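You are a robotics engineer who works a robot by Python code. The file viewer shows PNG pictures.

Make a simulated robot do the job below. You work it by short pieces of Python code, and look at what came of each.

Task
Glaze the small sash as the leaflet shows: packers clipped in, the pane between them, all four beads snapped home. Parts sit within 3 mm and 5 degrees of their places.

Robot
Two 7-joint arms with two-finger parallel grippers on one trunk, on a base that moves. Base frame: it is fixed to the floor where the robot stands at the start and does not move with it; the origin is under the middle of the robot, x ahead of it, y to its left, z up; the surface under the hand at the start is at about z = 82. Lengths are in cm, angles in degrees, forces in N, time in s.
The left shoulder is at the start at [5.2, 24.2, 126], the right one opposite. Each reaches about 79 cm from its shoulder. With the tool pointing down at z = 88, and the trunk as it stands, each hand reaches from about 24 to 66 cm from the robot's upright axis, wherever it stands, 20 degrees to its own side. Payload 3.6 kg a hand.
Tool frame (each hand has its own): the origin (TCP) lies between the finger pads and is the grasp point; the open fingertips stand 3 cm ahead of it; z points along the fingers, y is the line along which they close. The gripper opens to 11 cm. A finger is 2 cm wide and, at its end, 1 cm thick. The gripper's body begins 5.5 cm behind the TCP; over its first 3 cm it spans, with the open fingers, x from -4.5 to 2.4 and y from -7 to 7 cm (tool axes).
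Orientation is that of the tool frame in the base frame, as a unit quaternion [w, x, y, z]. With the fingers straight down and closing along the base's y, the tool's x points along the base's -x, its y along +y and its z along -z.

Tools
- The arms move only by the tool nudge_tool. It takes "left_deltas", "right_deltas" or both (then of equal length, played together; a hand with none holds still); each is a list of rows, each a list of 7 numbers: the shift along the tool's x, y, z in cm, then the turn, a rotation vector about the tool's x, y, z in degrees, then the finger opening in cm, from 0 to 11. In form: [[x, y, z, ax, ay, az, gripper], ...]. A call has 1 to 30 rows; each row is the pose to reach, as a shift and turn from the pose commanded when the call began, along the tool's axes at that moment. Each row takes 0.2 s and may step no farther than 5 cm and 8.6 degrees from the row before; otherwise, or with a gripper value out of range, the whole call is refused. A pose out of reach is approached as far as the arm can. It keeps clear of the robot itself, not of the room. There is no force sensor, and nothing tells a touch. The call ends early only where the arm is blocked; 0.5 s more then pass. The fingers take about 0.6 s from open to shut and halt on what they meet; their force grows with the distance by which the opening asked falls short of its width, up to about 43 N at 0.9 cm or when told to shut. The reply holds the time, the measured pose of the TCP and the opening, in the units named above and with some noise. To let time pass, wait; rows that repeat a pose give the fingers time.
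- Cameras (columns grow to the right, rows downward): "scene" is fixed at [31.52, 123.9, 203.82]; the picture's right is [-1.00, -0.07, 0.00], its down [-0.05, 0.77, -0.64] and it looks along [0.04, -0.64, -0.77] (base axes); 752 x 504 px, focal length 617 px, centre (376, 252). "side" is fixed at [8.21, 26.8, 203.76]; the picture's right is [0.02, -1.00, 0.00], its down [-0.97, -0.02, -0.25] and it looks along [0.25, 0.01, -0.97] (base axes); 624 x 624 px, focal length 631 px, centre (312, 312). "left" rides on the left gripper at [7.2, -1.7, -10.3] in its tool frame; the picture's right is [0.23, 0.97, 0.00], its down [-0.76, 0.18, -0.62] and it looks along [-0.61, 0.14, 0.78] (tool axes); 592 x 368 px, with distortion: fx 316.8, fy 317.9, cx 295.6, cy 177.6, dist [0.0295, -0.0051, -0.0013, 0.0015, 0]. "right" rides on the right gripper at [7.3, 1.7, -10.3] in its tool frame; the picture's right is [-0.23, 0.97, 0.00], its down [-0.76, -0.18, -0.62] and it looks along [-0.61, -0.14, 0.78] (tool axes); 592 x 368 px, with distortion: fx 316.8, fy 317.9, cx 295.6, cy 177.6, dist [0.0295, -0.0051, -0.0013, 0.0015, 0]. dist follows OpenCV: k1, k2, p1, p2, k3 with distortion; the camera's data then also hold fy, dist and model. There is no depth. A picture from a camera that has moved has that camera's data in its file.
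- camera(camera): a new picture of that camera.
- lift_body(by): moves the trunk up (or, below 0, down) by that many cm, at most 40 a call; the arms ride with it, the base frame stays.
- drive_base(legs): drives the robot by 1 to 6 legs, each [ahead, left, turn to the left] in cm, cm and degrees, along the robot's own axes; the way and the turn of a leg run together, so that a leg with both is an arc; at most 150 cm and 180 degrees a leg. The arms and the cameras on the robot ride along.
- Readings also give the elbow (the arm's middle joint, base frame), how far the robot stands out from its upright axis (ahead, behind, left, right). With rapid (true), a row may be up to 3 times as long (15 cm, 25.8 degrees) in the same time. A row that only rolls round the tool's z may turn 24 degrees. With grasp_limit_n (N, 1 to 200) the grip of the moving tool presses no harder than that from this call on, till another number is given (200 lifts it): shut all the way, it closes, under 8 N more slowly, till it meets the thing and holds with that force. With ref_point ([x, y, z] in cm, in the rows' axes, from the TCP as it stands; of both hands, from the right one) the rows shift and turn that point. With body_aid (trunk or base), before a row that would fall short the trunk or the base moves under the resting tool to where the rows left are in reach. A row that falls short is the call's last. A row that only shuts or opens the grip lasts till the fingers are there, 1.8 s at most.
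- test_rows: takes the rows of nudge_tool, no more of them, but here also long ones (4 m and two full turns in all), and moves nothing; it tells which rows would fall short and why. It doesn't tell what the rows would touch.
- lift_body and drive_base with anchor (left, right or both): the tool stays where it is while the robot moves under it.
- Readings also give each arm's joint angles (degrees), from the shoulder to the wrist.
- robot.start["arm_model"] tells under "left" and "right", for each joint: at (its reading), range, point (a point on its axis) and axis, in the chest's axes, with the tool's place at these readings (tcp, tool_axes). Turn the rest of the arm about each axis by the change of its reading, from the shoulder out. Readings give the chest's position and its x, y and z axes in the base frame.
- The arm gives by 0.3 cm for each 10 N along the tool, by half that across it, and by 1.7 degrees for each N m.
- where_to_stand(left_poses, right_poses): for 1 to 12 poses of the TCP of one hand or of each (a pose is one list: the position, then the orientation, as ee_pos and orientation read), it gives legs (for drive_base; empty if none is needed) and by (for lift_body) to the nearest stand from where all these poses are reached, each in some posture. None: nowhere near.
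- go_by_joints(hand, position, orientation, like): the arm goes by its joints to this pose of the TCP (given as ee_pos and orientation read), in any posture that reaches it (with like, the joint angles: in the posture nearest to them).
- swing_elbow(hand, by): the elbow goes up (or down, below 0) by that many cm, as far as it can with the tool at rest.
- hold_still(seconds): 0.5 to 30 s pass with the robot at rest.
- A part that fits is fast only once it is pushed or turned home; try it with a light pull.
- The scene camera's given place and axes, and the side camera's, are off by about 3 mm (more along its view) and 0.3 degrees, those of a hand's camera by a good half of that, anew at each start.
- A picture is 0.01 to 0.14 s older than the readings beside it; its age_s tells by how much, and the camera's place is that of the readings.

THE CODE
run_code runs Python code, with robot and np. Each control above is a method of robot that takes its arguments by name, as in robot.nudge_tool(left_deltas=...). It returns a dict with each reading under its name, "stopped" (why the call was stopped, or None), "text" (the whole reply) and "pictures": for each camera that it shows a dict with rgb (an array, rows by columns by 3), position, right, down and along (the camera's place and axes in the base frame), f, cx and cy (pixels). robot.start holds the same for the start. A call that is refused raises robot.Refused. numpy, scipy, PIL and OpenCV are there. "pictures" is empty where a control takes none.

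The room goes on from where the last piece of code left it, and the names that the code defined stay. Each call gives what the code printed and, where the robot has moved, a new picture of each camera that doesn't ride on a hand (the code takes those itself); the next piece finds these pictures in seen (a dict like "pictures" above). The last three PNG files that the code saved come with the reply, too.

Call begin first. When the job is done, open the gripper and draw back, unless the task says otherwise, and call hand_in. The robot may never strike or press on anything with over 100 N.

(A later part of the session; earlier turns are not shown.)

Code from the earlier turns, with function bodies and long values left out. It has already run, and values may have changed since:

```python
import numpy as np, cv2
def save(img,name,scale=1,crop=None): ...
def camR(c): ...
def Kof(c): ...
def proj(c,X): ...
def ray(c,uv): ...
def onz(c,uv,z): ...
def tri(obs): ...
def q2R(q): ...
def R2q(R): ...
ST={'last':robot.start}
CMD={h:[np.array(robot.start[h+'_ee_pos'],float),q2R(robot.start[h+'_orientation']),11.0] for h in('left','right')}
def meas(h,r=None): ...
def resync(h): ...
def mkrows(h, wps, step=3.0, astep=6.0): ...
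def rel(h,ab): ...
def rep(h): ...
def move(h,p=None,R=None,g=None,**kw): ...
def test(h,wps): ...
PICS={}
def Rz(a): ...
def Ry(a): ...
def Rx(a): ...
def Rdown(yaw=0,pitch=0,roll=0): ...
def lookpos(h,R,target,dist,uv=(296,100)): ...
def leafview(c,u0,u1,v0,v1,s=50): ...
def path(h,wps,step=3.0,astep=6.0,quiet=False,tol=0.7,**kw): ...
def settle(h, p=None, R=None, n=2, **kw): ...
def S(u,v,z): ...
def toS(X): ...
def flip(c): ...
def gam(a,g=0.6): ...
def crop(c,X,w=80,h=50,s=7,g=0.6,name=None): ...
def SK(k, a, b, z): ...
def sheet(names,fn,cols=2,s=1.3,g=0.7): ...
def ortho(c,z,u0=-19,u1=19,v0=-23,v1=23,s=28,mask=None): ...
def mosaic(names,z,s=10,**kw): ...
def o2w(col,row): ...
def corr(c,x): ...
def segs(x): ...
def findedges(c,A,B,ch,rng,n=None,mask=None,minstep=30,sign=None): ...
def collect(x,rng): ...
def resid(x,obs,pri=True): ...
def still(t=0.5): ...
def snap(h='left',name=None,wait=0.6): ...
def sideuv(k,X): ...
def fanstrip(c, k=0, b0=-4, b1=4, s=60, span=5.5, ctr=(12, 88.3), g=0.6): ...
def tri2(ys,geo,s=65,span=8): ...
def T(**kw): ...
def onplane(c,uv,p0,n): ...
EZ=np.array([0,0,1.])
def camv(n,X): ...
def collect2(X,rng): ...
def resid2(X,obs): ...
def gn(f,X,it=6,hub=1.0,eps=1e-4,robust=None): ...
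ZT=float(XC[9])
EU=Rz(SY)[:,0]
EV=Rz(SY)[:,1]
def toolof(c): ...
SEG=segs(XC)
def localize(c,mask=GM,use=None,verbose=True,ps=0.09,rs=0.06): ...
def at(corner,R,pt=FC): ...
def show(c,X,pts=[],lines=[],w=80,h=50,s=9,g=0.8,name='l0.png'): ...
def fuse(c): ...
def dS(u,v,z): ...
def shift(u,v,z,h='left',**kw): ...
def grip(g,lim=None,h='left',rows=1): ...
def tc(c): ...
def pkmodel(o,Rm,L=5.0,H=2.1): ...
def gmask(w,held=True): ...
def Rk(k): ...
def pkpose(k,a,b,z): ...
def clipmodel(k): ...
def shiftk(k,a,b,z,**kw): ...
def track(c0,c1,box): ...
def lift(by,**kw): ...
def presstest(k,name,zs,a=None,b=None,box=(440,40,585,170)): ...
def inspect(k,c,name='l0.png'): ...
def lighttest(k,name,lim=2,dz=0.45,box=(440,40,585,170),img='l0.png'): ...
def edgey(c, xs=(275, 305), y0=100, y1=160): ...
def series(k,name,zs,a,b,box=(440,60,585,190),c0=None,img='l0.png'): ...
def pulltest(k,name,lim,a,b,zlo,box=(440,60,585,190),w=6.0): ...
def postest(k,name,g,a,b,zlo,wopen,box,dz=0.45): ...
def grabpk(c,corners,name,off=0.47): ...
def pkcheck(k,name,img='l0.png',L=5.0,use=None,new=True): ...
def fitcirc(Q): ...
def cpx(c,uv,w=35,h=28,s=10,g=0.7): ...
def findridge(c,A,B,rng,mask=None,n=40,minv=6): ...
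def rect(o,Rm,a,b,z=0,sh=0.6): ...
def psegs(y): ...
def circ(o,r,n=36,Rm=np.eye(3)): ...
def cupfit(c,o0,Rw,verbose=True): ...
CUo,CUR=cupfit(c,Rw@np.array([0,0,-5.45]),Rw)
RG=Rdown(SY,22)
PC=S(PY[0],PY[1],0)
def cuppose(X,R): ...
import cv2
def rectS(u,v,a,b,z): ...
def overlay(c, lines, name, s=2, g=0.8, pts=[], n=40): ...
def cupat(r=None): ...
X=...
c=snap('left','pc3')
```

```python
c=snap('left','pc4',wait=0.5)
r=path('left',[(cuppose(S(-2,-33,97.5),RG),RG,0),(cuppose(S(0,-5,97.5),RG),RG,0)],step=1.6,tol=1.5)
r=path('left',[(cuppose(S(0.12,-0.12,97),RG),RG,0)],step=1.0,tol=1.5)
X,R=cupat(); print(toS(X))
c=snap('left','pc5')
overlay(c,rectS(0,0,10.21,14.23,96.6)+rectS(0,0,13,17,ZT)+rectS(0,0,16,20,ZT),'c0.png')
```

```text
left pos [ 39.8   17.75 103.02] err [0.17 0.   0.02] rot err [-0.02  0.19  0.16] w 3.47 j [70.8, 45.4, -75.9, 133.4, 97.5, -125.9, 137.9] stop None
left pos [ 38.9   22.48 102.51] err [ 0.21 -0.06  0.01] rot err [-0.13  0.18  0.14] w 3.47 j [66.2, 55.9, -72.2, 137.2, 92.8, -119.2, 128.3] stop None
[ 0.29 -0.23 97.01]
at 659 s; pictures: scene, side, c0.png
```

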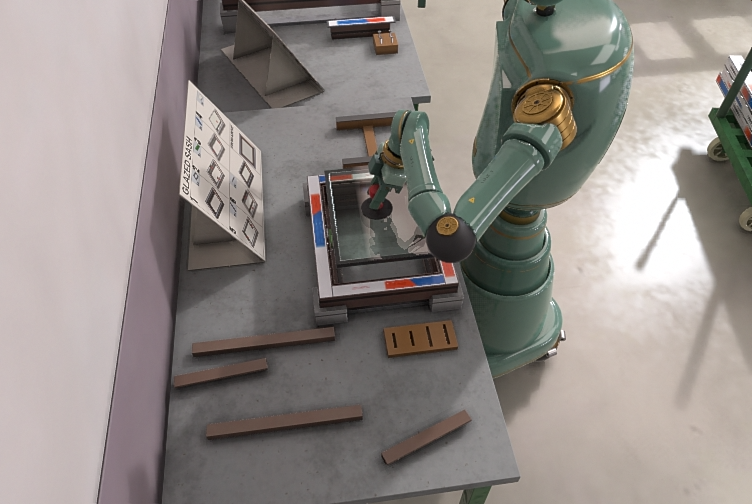

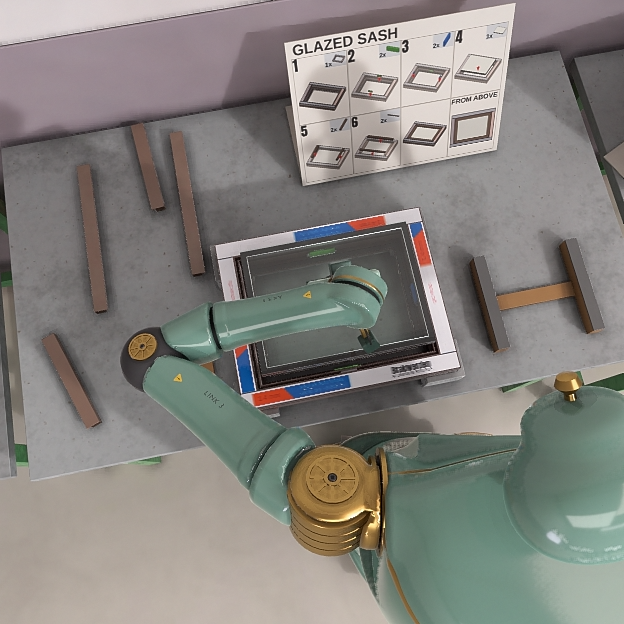

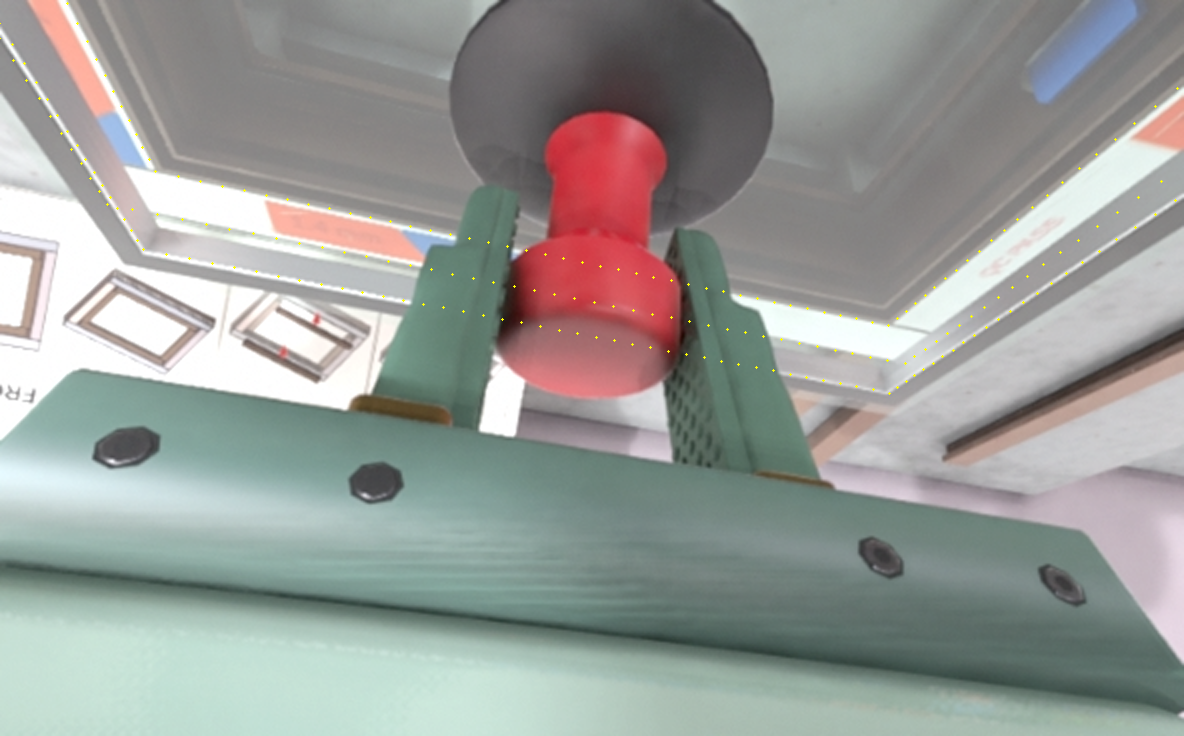

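```python
cs=robot.camera(camera='side')['pictures']['side']
cn=robot.camera(camera='scene')['pictures']['scene']
print(cs.keys())
A,B=rect(S(0,0,96.6),np.stack([EU,EV,EZ],1),10.21,14.23)[0]
o=findridge(cs,A,B,4)
print(type(o), np.array(o).shape if not isinstance(o,tuple) else [np.array(x).shape for x in o]); print(o[:3])
print(len(SEG), SEG[0])
o2=findedges(cs,SEG[0][0],SEG[0][1],None,4) if False else None
import dis
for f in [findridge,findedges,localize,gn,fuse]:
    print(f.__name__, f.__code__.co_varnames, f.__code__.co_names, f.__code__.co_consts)
```

```text
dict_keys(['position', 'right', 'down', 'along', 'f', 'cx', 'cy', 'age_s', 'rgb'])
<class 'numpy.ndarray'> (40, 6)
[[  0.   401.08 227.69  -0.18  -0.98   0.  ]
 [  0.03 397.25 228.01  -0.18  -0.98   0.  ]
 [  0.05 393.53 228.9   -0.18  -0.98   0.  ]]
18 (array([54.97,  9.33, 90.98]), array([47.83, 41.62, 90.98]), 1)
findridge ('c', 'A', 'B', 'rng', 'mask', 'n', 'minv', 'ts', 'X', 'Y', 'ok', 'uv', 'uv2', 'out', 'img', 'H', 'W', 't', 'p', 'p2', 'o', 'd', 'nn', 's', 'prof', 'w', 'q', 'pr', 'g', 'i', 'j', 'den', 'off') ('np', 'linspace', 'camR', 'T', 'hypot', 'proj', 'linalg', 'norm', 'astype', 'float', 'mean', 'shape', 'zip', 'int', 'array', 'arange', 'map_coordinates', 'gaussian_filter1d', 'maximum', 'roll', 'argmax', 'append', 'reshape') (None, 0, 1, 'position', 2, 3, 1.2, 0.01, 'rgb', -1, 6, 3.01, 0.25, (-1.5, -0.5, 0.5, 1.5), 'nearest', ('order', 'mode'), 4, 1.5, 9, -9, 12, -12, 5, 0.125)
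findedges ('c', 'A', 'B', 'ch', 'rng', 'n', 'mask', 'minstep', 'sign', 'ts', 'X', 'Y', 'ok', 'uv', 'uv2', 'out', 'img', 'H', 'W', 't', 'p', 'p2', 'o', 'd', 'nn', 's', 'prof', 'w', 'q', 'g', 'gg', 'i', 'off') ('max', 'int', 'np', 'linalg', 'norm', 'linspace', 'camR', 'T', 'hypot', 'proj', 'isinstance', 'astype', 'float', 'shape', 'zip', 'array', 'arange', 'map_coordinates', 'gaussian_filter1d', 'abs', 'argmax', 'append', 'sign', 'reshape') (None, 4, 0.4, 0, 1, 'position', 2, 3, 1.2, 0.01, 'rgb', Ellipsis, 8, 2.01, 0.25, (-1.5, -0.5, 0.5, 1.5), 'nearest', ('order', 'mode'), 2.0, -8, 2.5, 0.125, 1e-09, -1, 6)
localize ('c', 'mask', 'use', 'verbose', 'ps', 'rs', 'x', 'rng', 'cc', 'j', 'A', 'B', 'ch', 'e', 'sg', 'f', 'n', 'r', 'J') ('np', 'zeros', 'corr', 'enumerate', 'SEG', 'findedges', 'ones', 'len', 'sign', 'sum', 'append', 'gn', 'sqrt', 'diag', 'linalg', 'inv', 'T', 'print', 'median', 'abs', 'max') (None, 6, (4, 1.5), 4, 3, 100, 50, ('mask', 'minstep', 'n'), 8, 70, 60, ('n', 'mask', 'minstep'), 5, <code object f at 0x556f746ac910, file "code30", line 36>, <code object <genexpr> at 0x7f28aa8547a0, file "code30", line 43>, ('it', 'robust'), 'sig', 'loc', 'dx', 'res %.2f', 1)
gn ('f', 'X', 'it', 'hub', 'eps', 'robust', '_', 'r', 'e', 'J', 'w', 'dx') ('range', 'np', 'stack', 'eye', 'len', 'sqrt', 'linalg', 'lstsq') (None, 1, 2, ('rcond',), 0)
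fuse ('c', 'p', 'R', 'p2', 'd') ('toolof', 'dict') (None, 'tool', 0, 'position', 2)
at 659 s; pictures: none, as the robot has not moved
```

```python
from scipy.spatial.transform import Rotation as Rot
from scipy.optimize import least_squares
def ccorr(c,x):
    d=dict(c); Rm=Rot.from_rotvec(np.radians(x[3:6])).as_matrix()
    d['position']=np.array(c['position'])+x[:3]
    for k in ['right','down','along']: d[k]=Rm@np.array(c[k])
    return d
RS=np.stack([EU,EV,EZ],1)
def panelines(q):
    Rm=RS@Rot.from_rotvec(np.radians(q[3:6])).as_matrix()
    return rect(S(q[0],q[1],q[2]),Rm,10.21,14.23)
def pr(c,X): return np.array(proj(c,X)).reshape(-1,2)
CC={'side':np.zeros(6),'scene':np.zeros(6)}
def panefit(cams,q0,masks,sig,zsig=0.1,tsig=0.5,verbose=True,x0=None):
    n=len(cams); x=np.concatenate([q0]+([np.zeros(6)]*n if x0 is None else x0))
    for rng in [4,2,1.5]:
        obs=[]
        for i,c in enumerate(cams):
            cc=ccorr(c,x[6+6*i:12+6*i])
            for j,(A,B) in enumerate(panelines(x[:6])):
                e=findridge(cc,A,B,rng,mask=masks[i],n=50)
                if len(e)>3: obs.append((i,'p',j,e))
            for j,(A,B,ch) in enumerate(SEG):
                e=findedges(cc,A,B,ch,rng,mask=masks[i],minstep=40)
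                if len(e)>3: obs.append((i,'s',j,e))
        def f(x,split=False):
            L=panelines(x[:6]); cs_=[ccorr(c,x[6+6*i:12+6*i]) for i,c in enumerate(cams)]
            out=[]
            for i,k,j,e in obs:
                A,B=(L[j] if k=='p' else SEG[j][:2])
                uv=pr(cs_[i],A+np.outer(e[:,0],B-A))
                out.append(((uv-e[:,1:3])*e[:,3:5]).sum(1)/0.35)
            if split: return out
            pri=[np.array([(x[2]-q0[2])/zsig,(x[3]-q0[3])/tsig,(x[4]-q0[4])/tsig])*3]
            for i in range(n): pri.append(3*x[6+6*i:12+6*i]/np.array([sig[i][0]]*3+[sig[i][1]]*3))
            return np.concatenate(out+pri)
        def rho(z):
            r=np.empty((3,len(z))); m=len(z)-3-6*n
            r[0,:m]=np.log1p(z[:m]); r[1,:m]=1/(1+z[:m]); r[2,:m]=-1/(1+z[:m])**2
            r[0,m:]=z[m:]; r[1,m:]=1; r[2,m:]=0
            return r
        x=least_squares(f,x,loss=rho,max_nfev=25).x
    if verbose:
        o=f(x,True)
        print('pane u,v,z,tilts,yaw',np.round(x[:6],3))
        for i in range(n):
            print(' cam',i,np.round(x[6+6*i:12+6*i],2),' '.join('%d:%d/%.2f'%(j,(np.abs(r)<2).sum(),0.35*np.median(r)) for (ii,k,j,e),r in zip(obs,o) if ii==i and k=='p'),
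              'sash pts',sum((np.abs(r)<2).sum() for (ii,k,j,e),r in zip(obs,o) if ii==i and k=='s'))
    return x
HM=np.ones((368,592),np.uint8)
cv2.fillPoly(HM,[np.array([[0,215],[30,178],[170,190],[210,115],[222,80],[220,0],[392,0],[390,80],[370,115],[385,150],[420,230],[548,258],[592,320],[592,368],[0,368]])],0)
import time; t0=time.time()
q0=np.array([0,0,96.62,0,0,0.])
xs=panefit([cs],q0,[None],[(0.3,0.3)])
xh=panefit([c],q0,[HM],[(0.1,0.1)])
xa=panefit([cs,cn,c],q0,[None,None,HM],[(0.3,0.3),(0.3,0.3),(0.1,0.1)])
print(time.time()-t0)
```

```text
pane u,v,z,tilts,yaw [ 0.06 -0.06 96.68 -0.2  -0.21 -0.01]
 cam 0 [-0.07 -0.11  0.22 -0.26 -0.08 -0.06] 0:50/-0.04 1:45/-0.06 2:30/-0.13 3:50/-0.06 sash pts 456
pane u,v,z,tilts,yaw [ 0.17 -0.01 96.59 -0.26  0.46 -0.12]
 cam 0 [ 0.05 -0.02 -0.05  0.03 -0.    0.01] 0:20/-0.01 2:29/-0.00 3:19/-0.02 sash pts 127
pane u,v,z,tilts,yaw [ 0.11 -0.08 96.62 -0.12  0.3   0.04]
 cam 0 [ 0.01 -0.12  0.23 -0.26 -0.04 -0.06] 0:50/-0.12 1:45/-0.30 2:30/-0.21 3:50/-0.07 sash pts 458
 cam 1 [-0.16  0.35  0.06  0.08  0.14  0.39] 0:50/-0.16 2:24/0.29 3:23/0.13 sash pts 388
 cam 2 [ 0.02 -0.05 -0.02  0.01 -0.    0.  ] 0:20/0.00 2:23/0.02 3:19/-0.02 sash pts 126
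8.84261679649353
at 659 s; pictures: none, as the robot has not moved
```

```python
def pmeas(name):
    global c,cs,cn
    c=snap('left',name,wait=0.5)
    cs=robot.camera(camera='side')['pictures']['side']
    cn=robot.camera(camera='scene')['pictures']['scene']
    X,R=cupat(); print('cup',toS(X),'cmd',toS(CMD['left'][0]+CMD['left'][1]@CUo))
    q0=np.array([0,0,X[2]-0.39,0,0,0.])
    x=panefit([cs,cn,c],q0,[None,None,HM],[(0.3,0.3),(0.3,0.3),(0.1,0.1)],x0=[xa[6:12],xa[12:18],np.zeros(6)])
    overlay(c,rectS(0,0,10.21,14.23,q0[2])+rectS(0,0,13,17,ZT),'c0.png')
    return x
PT=np.array([0.02,-0.05])
r=path('left',[(cuppose(S(PT[0],PT[1],93.7),RG),RG,0)],step=0.7,tol=1.5)
x=pmeas('pc6')
```

```text
left pos [38.57 22.68 99.06] err [-0.01  0.1  -0.14] rot err [-0.04  0.19  0.27] w 3.47 j [60.6, 55.8, -73.4, 135.5, 84.0, -114.6, 125.0] stop None
cup [-0.    0.06 93.57] cmd [ 0.02 -0.05 93.7 ]
pane u,v,z,tilts,yaw [-0.01  0.08 93.25 -0.12  0.12  0.05]
 cam 0 [-0.06 -0.12  0.24 -0.26 -0.08 -0.07] 0:50/-0.12 1:45/-0.29 2:31/-0.22 3:50/-0.12 sash pts 563
 cam 1 [-0.1   0.23  0.09  0.12  0.16  0.38] 0:50/-0.14 1:13/0.21 2:28/0.13 3:27/0.27 sash pts 379
 cam 2 [ 0.   -0.05  0.   -0.01 -0.03 -0.  ] 0:20/0.06 2:29/-0.02 3:19/-0.00 sash pts 66
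at 661 s; pictures: scene, side, c0.png
```

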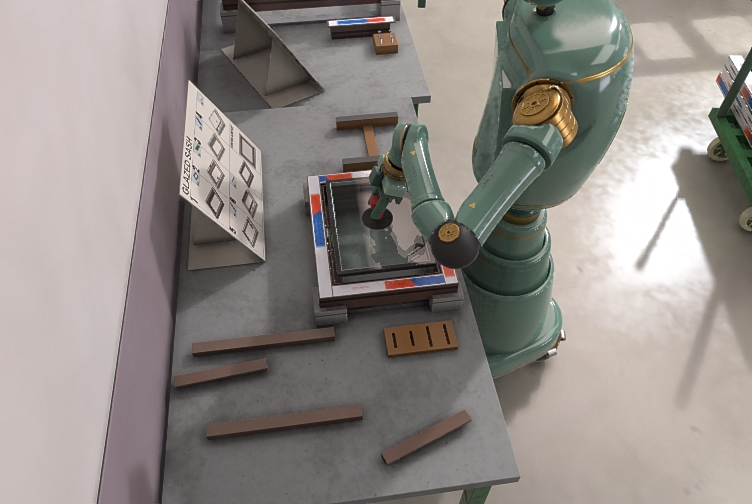

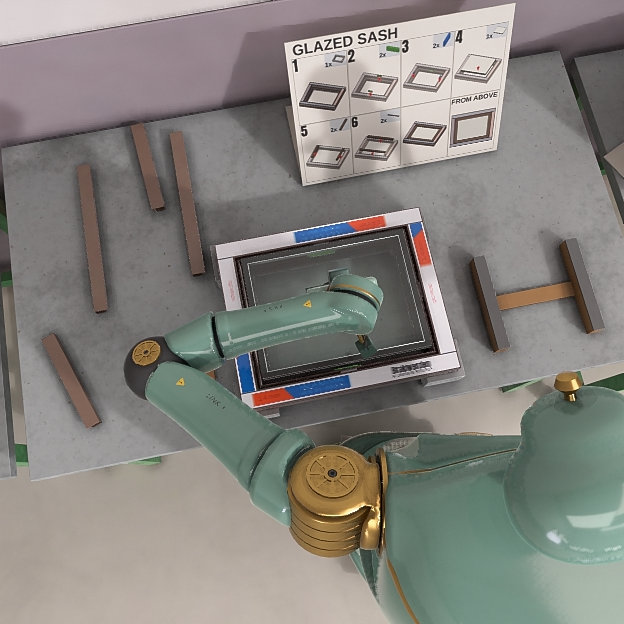

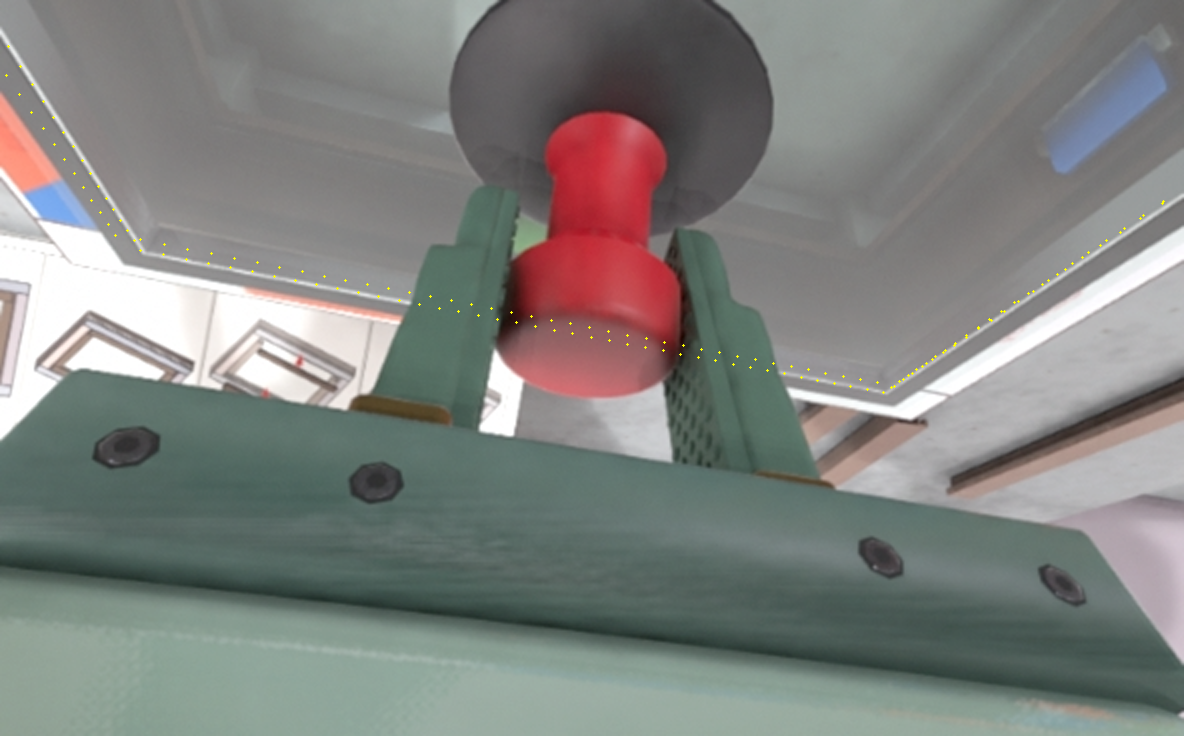

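```python
PT=np.array([0.02,-0.11])
r=path('left',[(cuppose(S(PT[0],PT[1],91.5),RG),RG,0)],step=0.4,tol=1.5)
x=pmeas('pc7')
```

```text
left pos [38.64 22.51 97.03] err [ 0.05 -0.02  0.03] rot err [-0.13  0.18  0.14] w 3.47 j [57.5, 55.1, -74.4, 133.7, 78.7, -111.9, 123.4] stop None
cup [ 0.05 -0.13 91.54] cmd [ 0.02 -0.11 91.5 ]
pane u,v,z,tilts,yaw [-0.02 -0.1  91.1  -0.18  0.19  0.02]
 cam 0 [-0.06 -0.13  0.24 -0.25 -0.08 -0.06] 0:50/-0.10 1:46/-0.28 2:31/-0.20 3:50/-0.09 sash pts 565
 cam 1 [-0.08  0.32  0.1   0.09  0.16  0.37] 0:50/-0.14 1:10/0.17 2:31/0.11 3:25/0.23 sash pts 410
 cam 2 [ 0.03  0.02  0.06 -0.02 -0.04  0.02] 0:20/-0.02 2:28/0.06 3:19/0.03 sash pts 126
at 663 s; pictures: scene, side, c0.png
```

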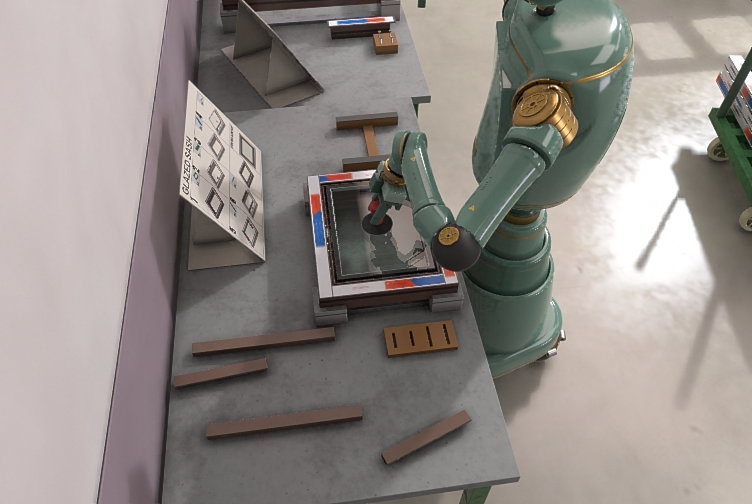

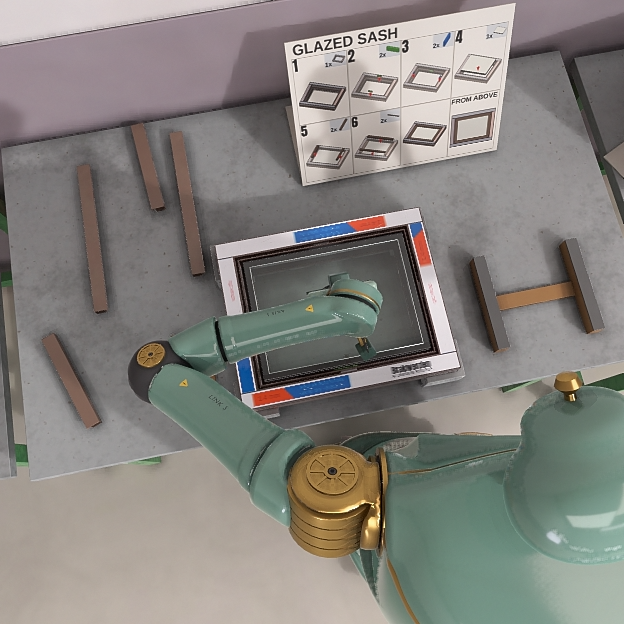

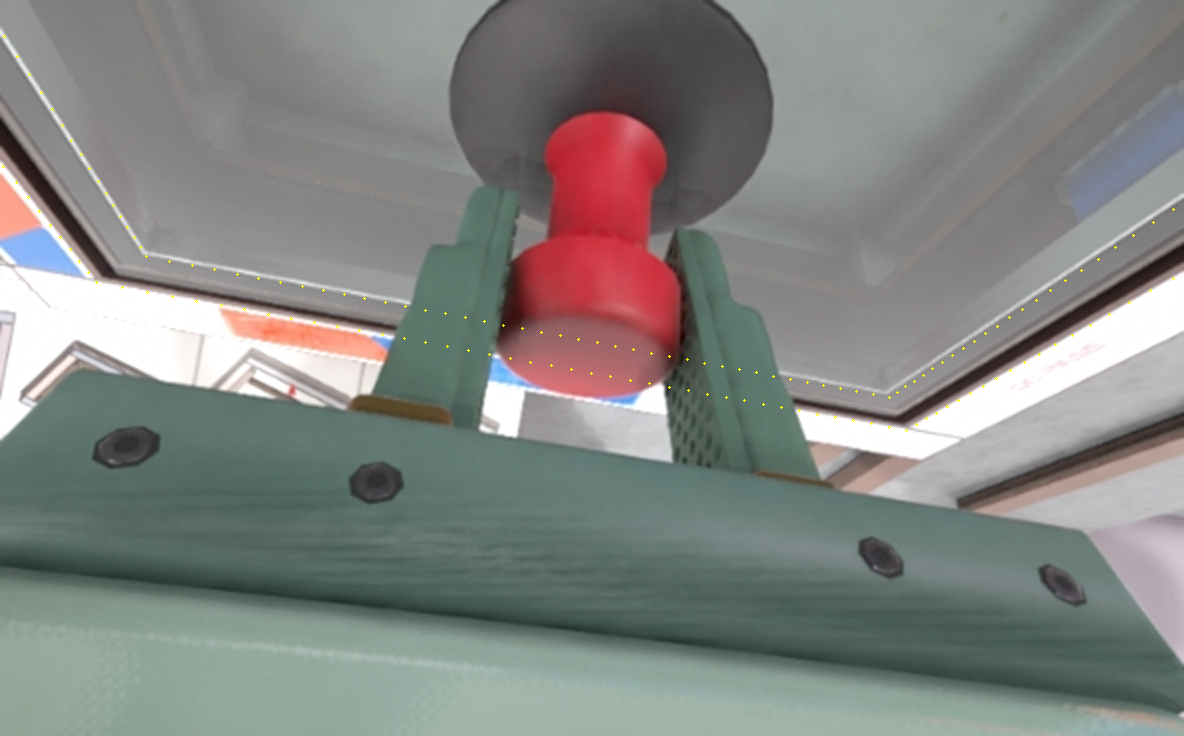

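```python
PT=np.array([0.03,-0.03])
for z in [91.1,90.8,90.5,90.2]:
    r=move('left',cuppose(S(PT[0],PT[1],z),RG),RG,0,tol=1.5,quiet=True)
    X,R=cupat()
    print(z, toS(X), 'dz',round(X[2]-z,2), np.round(Rot.from_matrix(R@RG.T).as_rotvec(degrees=True),2))
    if X[2]-z>0.3: break
x=pmeas('pc8')
```

```text
91.1 [ 0.09 -0.02 91.15] dz 0.05 [-0.02  0.19  0.16]
90.8 [ 0.04 -0.05 90.87] dz 0.07 [-0.12  0.07  0.14]
90.5 [ 0.   -0.02 90.62] dz 0.12 [-0.02  0.19  0.16]
90.2 [ 0.06 -0.15 90.28] dz 0.08 [-0.02  0.19  0.16]
cup [ 0.04 -0.14 90.29] cmd [ 0.03 -0.03 90.2 ]
pane u,v,z,tilts,yaw [ 0.03 -0.1  89.83 -0.23  0.19 -0.03]
 cam 0 [-0.07 -0.12  0.24 -0.25 -0.08 -0.07] 0:50/-0.13 1:46/-0.24 2:31/-0.22 3:50/-0.09 sash pts 560
 cam 1 [-0.05  0.3   0.11  0.1   0.18  0.36] 0:50/-0.10 1:12/0.08 2:27/0.21 3:22/0.16 sash pts 388
 cam 2 [ 0.07 -0.06  0.05 -0.04 -0.06 -0.01] 0:20/0.02 2:28/0.05 3:19/0.00 sash pts 98
at 665 s; pictures: scene, side, c0.png
```

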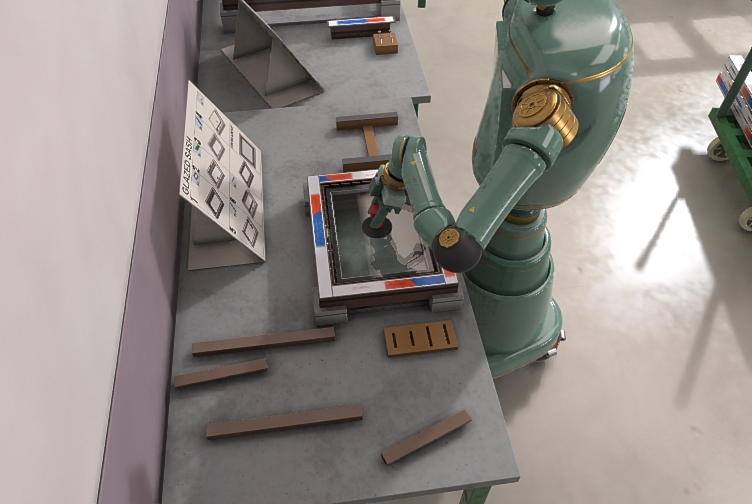

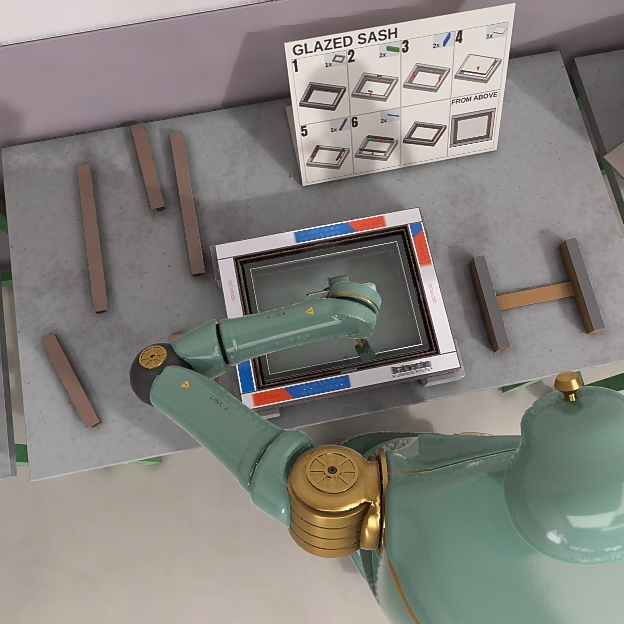

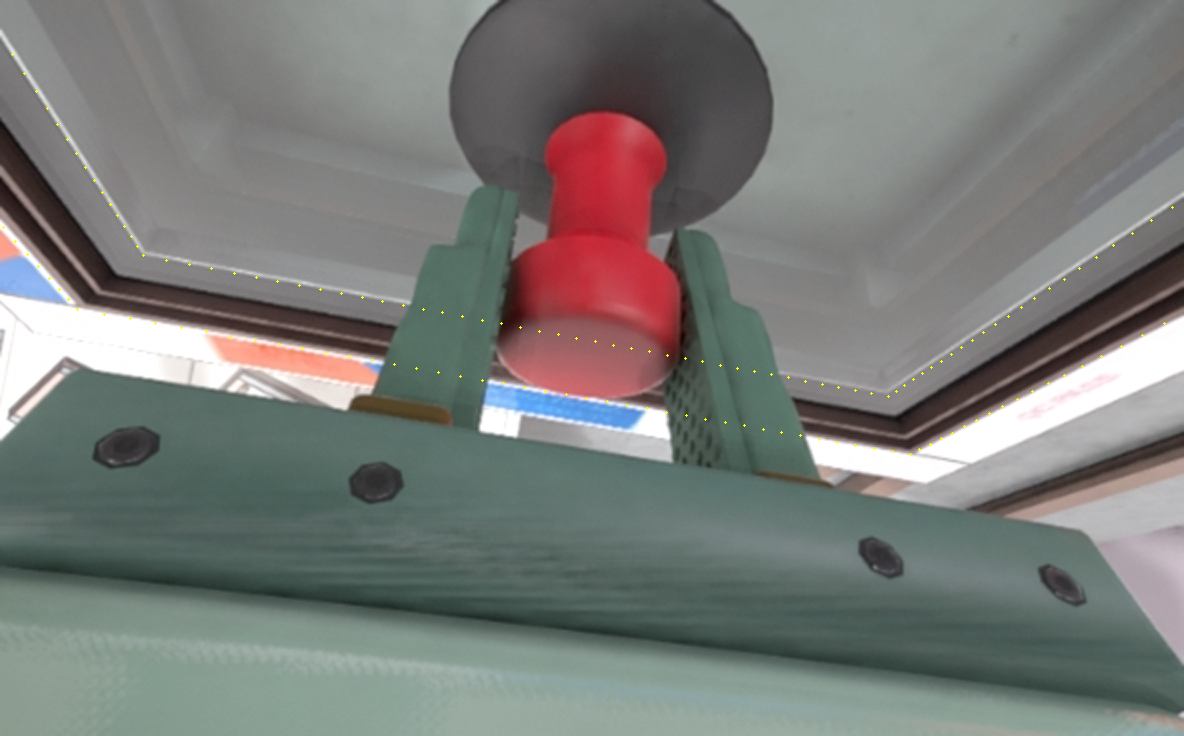

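```python
PT=np.array([0.02,0.05])
for z in [89.8,89.5,89.2,88.9,88.6,88.3]:
    r=move('left',cuppose(S(PT[0],PT[1],z),RG),RG,0,tol=1.5,quiet=True)
    X,R=cupat()
    print(z, toS(X), 'dz',round(X[2]-z,2), np.round(Rot.from_matrix(R@RG.T).as_rotvec(degrees=True),2))
    if X[2]-z>0.5: break
x=pmeas('pc9')
```

```text
89.8 [ 0.11  0.15 89.83] dz 0.03 [-0.04  0.19  0.27]
89.5 [ 0.05 -0.05 89.47] dz -0.03 [-0.02  0.19  0.16]
89.2 [ 0.11  0.2  89.16] dz -0.04 [-0.02  0.19  0.16]
88.9 [ 0.02 -0.07 88.97] dz 0.07 [-0.02  0.19  0.16]
88.6 [ 0.1  -0.08 88.94] dz 0.34 [ 0.02 -0.17  0.17]
88.3 [ 0.1  -0.08 88.94] dz 0.64 [ 0.02 -0.17  0.17]
cup [ 0.1  -0.08 88.93] cmd [ 0.02  0.05 88.3 ]
pane u,v,z,tilts,yaw [-0.   -0.   88.49 -0.01 -0.09  0.05]
 cam 0 [-0.09 -0.13  0.25 -0.25 -0.09 -0.06] 0:50/-0.07 1:46/-0.24 2:31/-0.10 3:50/-0.07 sash pts 567
 cam 1 [-0.08  0.4   0.1   0.07  0.17  0.37] 0:50/-0.11 1:7/0.10 2:21/0.33 3:20/0.35 sash pts 395
 cam 2 [ 0.05 -0.1   0.06 -0.08 -0.08 -0.02] 0:18/-0.07 2:28/0.05 3:19/0.03 sash pts 43
at 670 s; pictures: scene, side, c0.png
```

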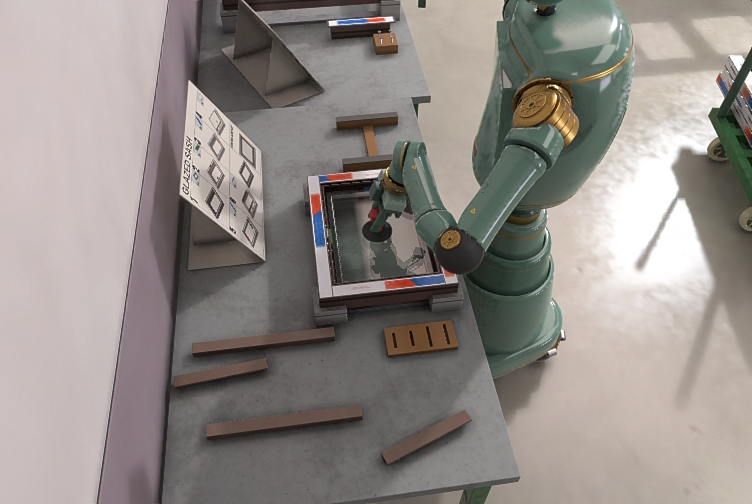

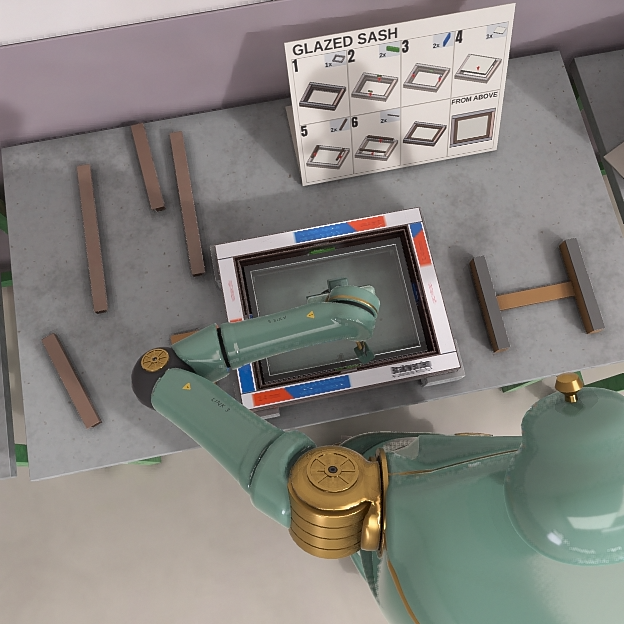

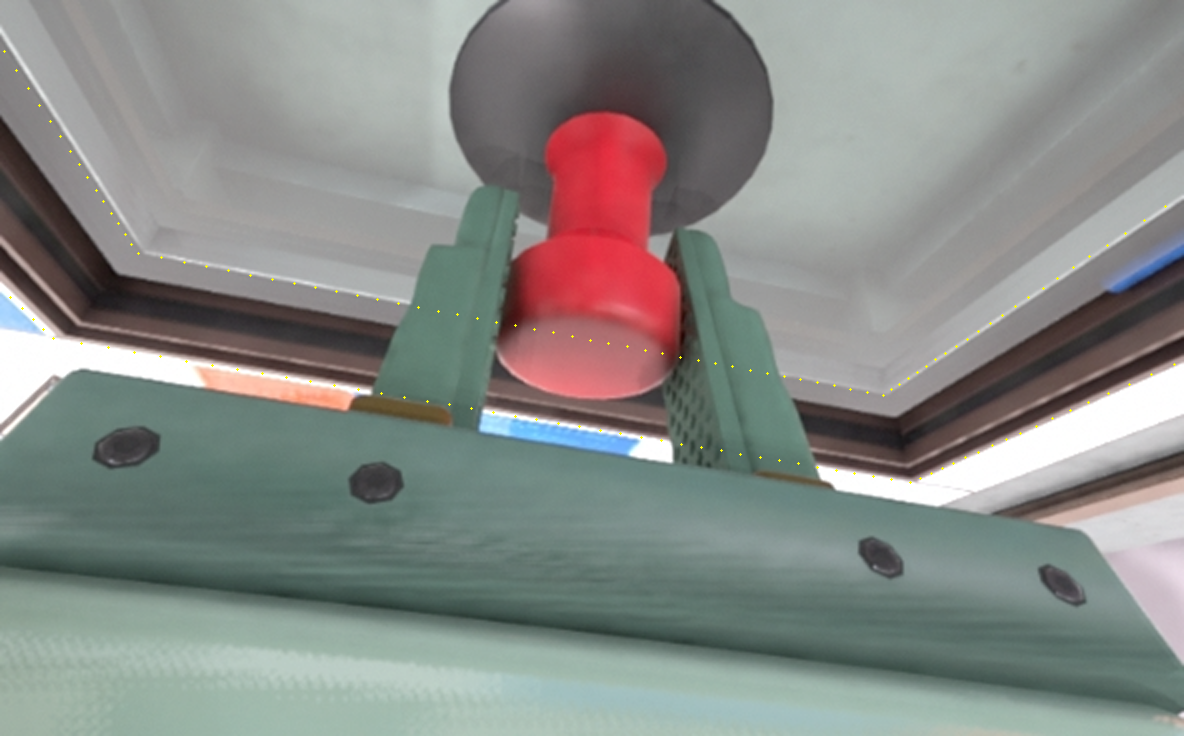

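```python
PT=np.array([0.08,-0.05])
for z in [88.9,89.1,89.25,88.9]:
    r=move('left',cuppose(S(PT[0],PT[1],z),RG),RG,0,tol=1.5,quiet=True)
    X,R=cupat()
    print(z, toS(X), 'dz',round(X[2]-z,2), np.round(Rot.from_matrix(R@RG.T).as_rotvec(degrees=True),2))
for nm in PICS: print(nm,end=' ')
```

```text
88.9 [-0.02 -0.11 88.82] dz -0.08 [-0.02  0.19  0.16]
89.1 [ 0.16 -0.1  88.96] dz -0.14 [-0.13  0.18  0.14]
89.25 [ 0.04 -0.04 89.31] dz 0.06 [-0.03  0.3   0.16]
88.9 [ 0.16 -0.07 88.98] dz 0.08 [-0.02  0.19  0.16]
leaf1 leaf2 leaf3 leaf4 far1 far2 far3 far4 s0_0 s0_1 s0_2 s1_0 s1_1 s1_2 s2_0 s2_1 s2_2 c0 c1 c2 c3 c4 c5 c6 c7 c8 p0 p1 p2 p3 p4 p5 k0 k1 k2 k3 e0 e1 be0 be1 t0 t1 t2 t3 t4 t5 t6 t7 g1a g1b g1c g1d g1e g1f g1g g1h0 g1h1 g1h2 g1i0 g1i1 g1i2 g1j g2a g2c g2d g2e g2f g2f2 g2g g2h0 g2h1 g2h2 g2h3 g2h4 g2h5 g2i0 g2i1 g2i2 g2i3 g2i4 g2i5 g2j0 g2j1 g2j2 g2j3 g2j4 g2j5 g2k0 g2k1 g2k2 g2k3 g2k4 g2k5 g2k6 g2k7 g2k8 g2k9 g2l0 g2l1 g2l2 g2m b2a b2c b2d b2e b2f b2h0 b2h1 b2h2 b2h3 b2h4 b2h5 b2h6 b2h7 b2h8 b2h9 b2i0 b2i1 b2j0 b2j1 b2j2 b2k0 b2k1 b2k2 b2k3 b2k4 b2l0 b2l1 b2m0 b2m1 b2m2 b2n g1k g1l g1m0 g1m1 g1n0 g1n1 g1n2 g1n3 g1n4 g1n5 g1n6 g1n7 g1n8 g1n9 g1o0 g1o1 g1o2 g1o3 g1o4 g1p15a g1p15b g1p20a g1p20b g1q0 g1q1 g1q2 g1q3 g1ra g1rb g1s0 g1s1 g1s2 g1ta g1tb g2n g2oa g2ob g2p0 g2p1 g2p2 g2p3 g2qa g2qb b2o b2p0 b2p1 b2p2 b2p3 b2p4 b2qa b2qb b2r0 b2r1 b2r2 b2s0 b2s1 b2s2 b2s3 b2s4 b2ta b2tb b2u0 b2u1 b2u2 b2va b2vb b2w b1a b1c b1d b1e b1f b1g b1h b1j0 b1j1 b1j2 b1k0 b1k1 b1k2 b1k3 b1va b1vb b1l0 b1l1 b1l2 b1m0 b1m1 b1m2 b1m3 b1n b1o0 b1o1 b1o2 b1o3 cup0 cup1 pn0 pn1 pn2 pn3 cup2 cup3 cup4 cup5 cup6 pc1 pc2 pc3 pc4 pc5 pc6 pc7 pc8 pc9
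at 672 s; pictures: scene, side
```

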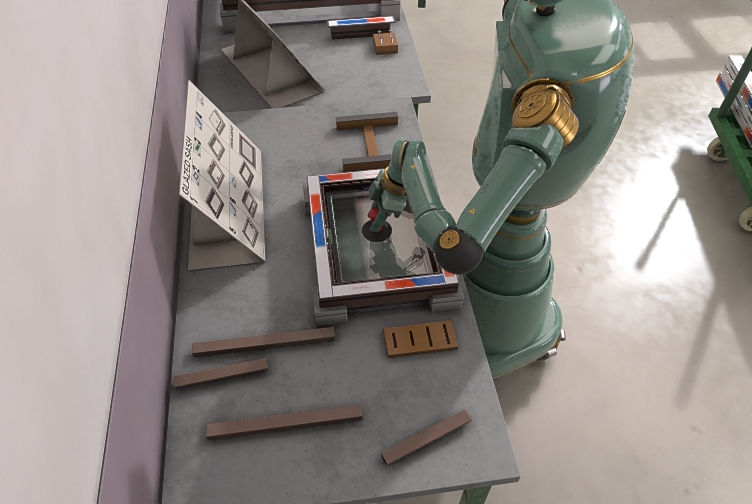

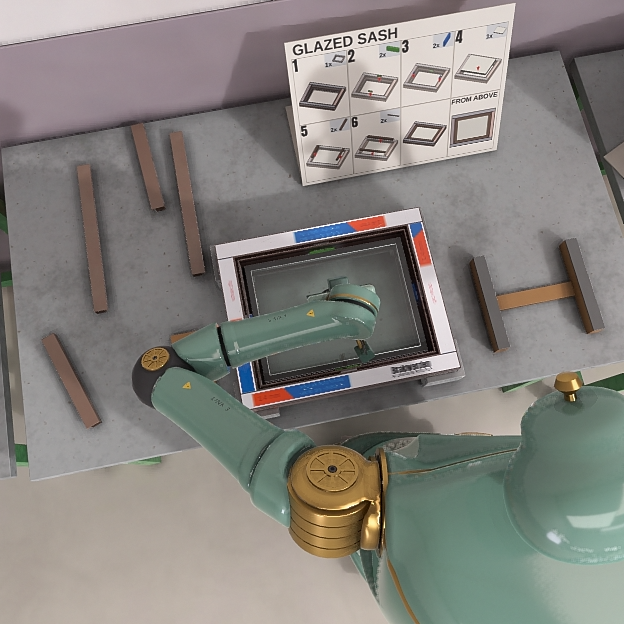

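```python
sheet(['cup0','cup1','cup2','cup3','cup4','cup5'],'sh.png',cols=2,s=1.3,g=0.7)
ca=snap('left','pr0',wait=0.5)
r=move('left',cuppose(S(PT[0],PT[1],89.35),RG),RG,0,tol=1.5,quiet=True)
x=pmeas('pr1')
r=move('left',cuppose(S(PT[0],PT[1],88.85),RG),RG,0,tol=1.5,quiet=True)
```

```text
cup [ 0.   -0.11 89.34] cmd [ 0.08 -0.05 89.35]
pane u,v,z,tilts,yaw [ 0.07 -0.11 88.93  0.04  0.28 -0.  ]
 cam 0 [-0.08 -0.13  0.25 -0.25 -0.08 -0.06] 0:50/-0.08 1:46/-0.20 2:31/-0.17 3:50/-0.05 sash pts 565
 cam 1 [-0.09  0.35  0.07  0.08  0.17  0.38] 0:50/-0.13 1:6/0.19 2:27/0.35 3:19/0.41 sash pts 390
 cam 2 [ 0.08 -0.08  0.01 -0.05 -0.06 -0.04] 0:18/0.05 2:27/0.07 3:19/-0.02 sash pts 82
at 674 s; pictures: scene, side, sh.png, c0.png
```

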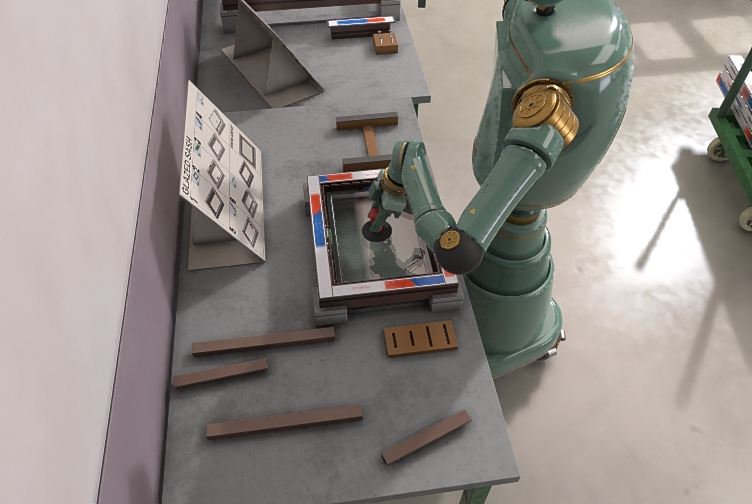

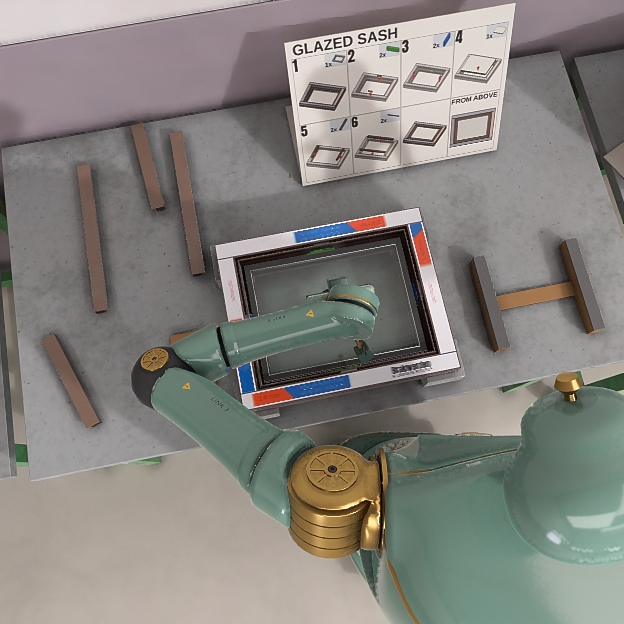

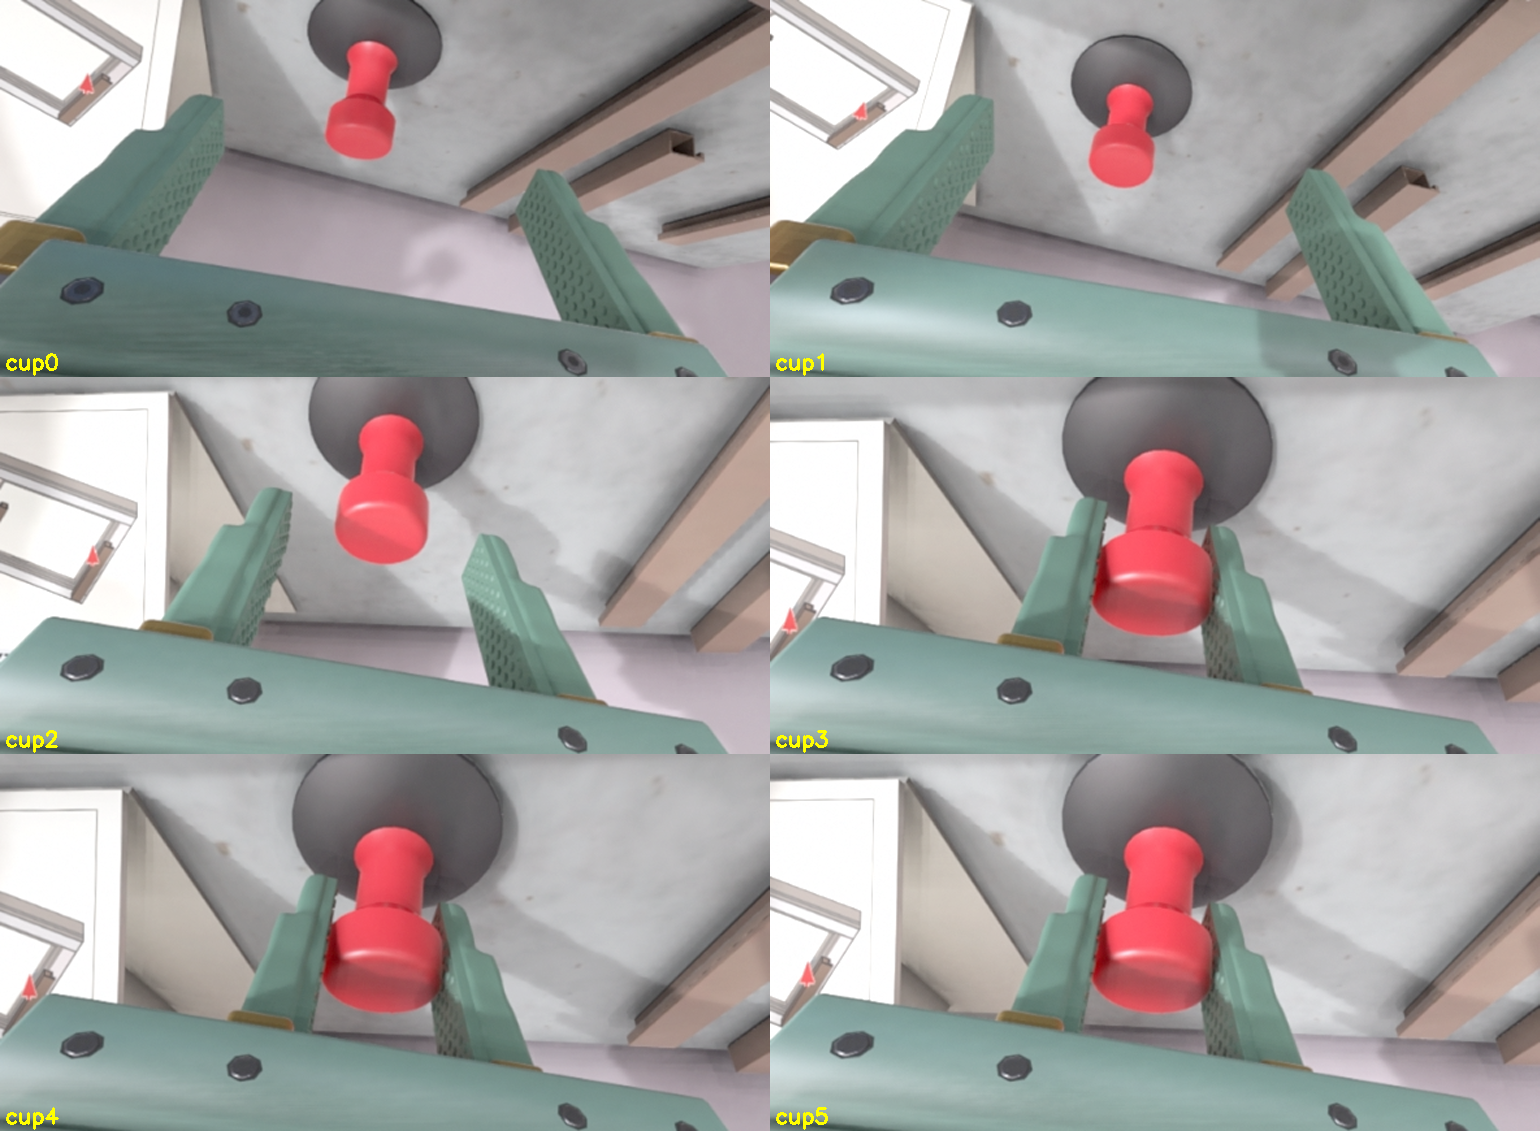

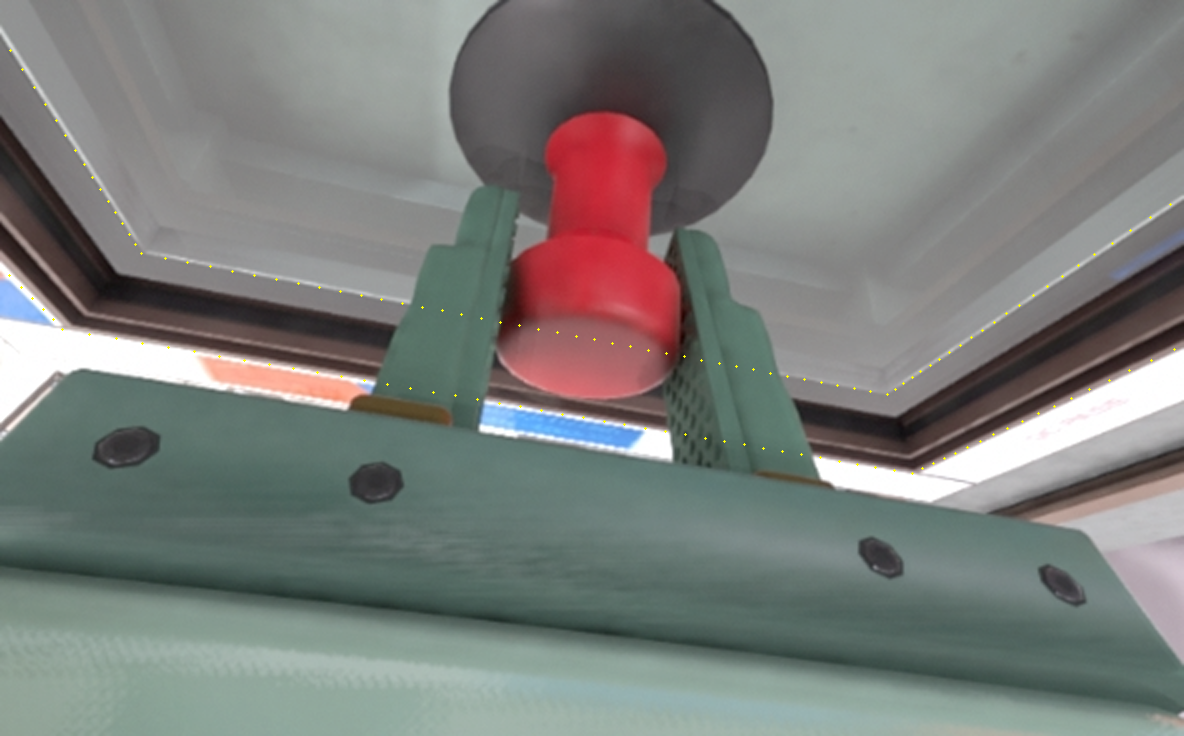

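```python
def tiltR(a,axis=EU): return Rot.from_rotvec(np.radians(a)*axis).as_matrix()@RG
def rel(): 
    X,R=cupat(); return toS(X), np.round(RS.T@Rot.from_matrix(R@RG.T).as_rotvec(degrees=True),2)
PT=np.array([0.05,0.0])
for a in [0,1,2,3,4]:
    R=tiltR(a)
    r=move('left',cuppose(S(PT[0],PT[1],88.6),R),R,0,tol=2.5,quiet=True)
    print(a, *rel(), ST['last']['left_width'], ST['last']['stopped'])
x=pmeas('pr2')
```

```text
Traceback (most recent call last):
  File "code107", line 7, in <module>
    r=move('left',cuppose(S(PT[0],PT[1],88.6),R),R,0,tol=2.5,quiet=True)
  File "code3", line 44, in move
    def move(h,p=None,R=None,g=None,**kw): return path(h,[(p,R,g)],**kw)
                                                  ~~~~^^^^^^^^^^^^^^^^^^
  File "code6", line 7, in path
    r=robot.nudge_tool(**{h+'_deltas':rel(h,ch)},**kw); ST['last']=r
                                      ~~~^^^^^^
TypeError: rel() takes 0 positional arguments but 2 were given
at 674 s; pictures: none, as the robot has not moved
```

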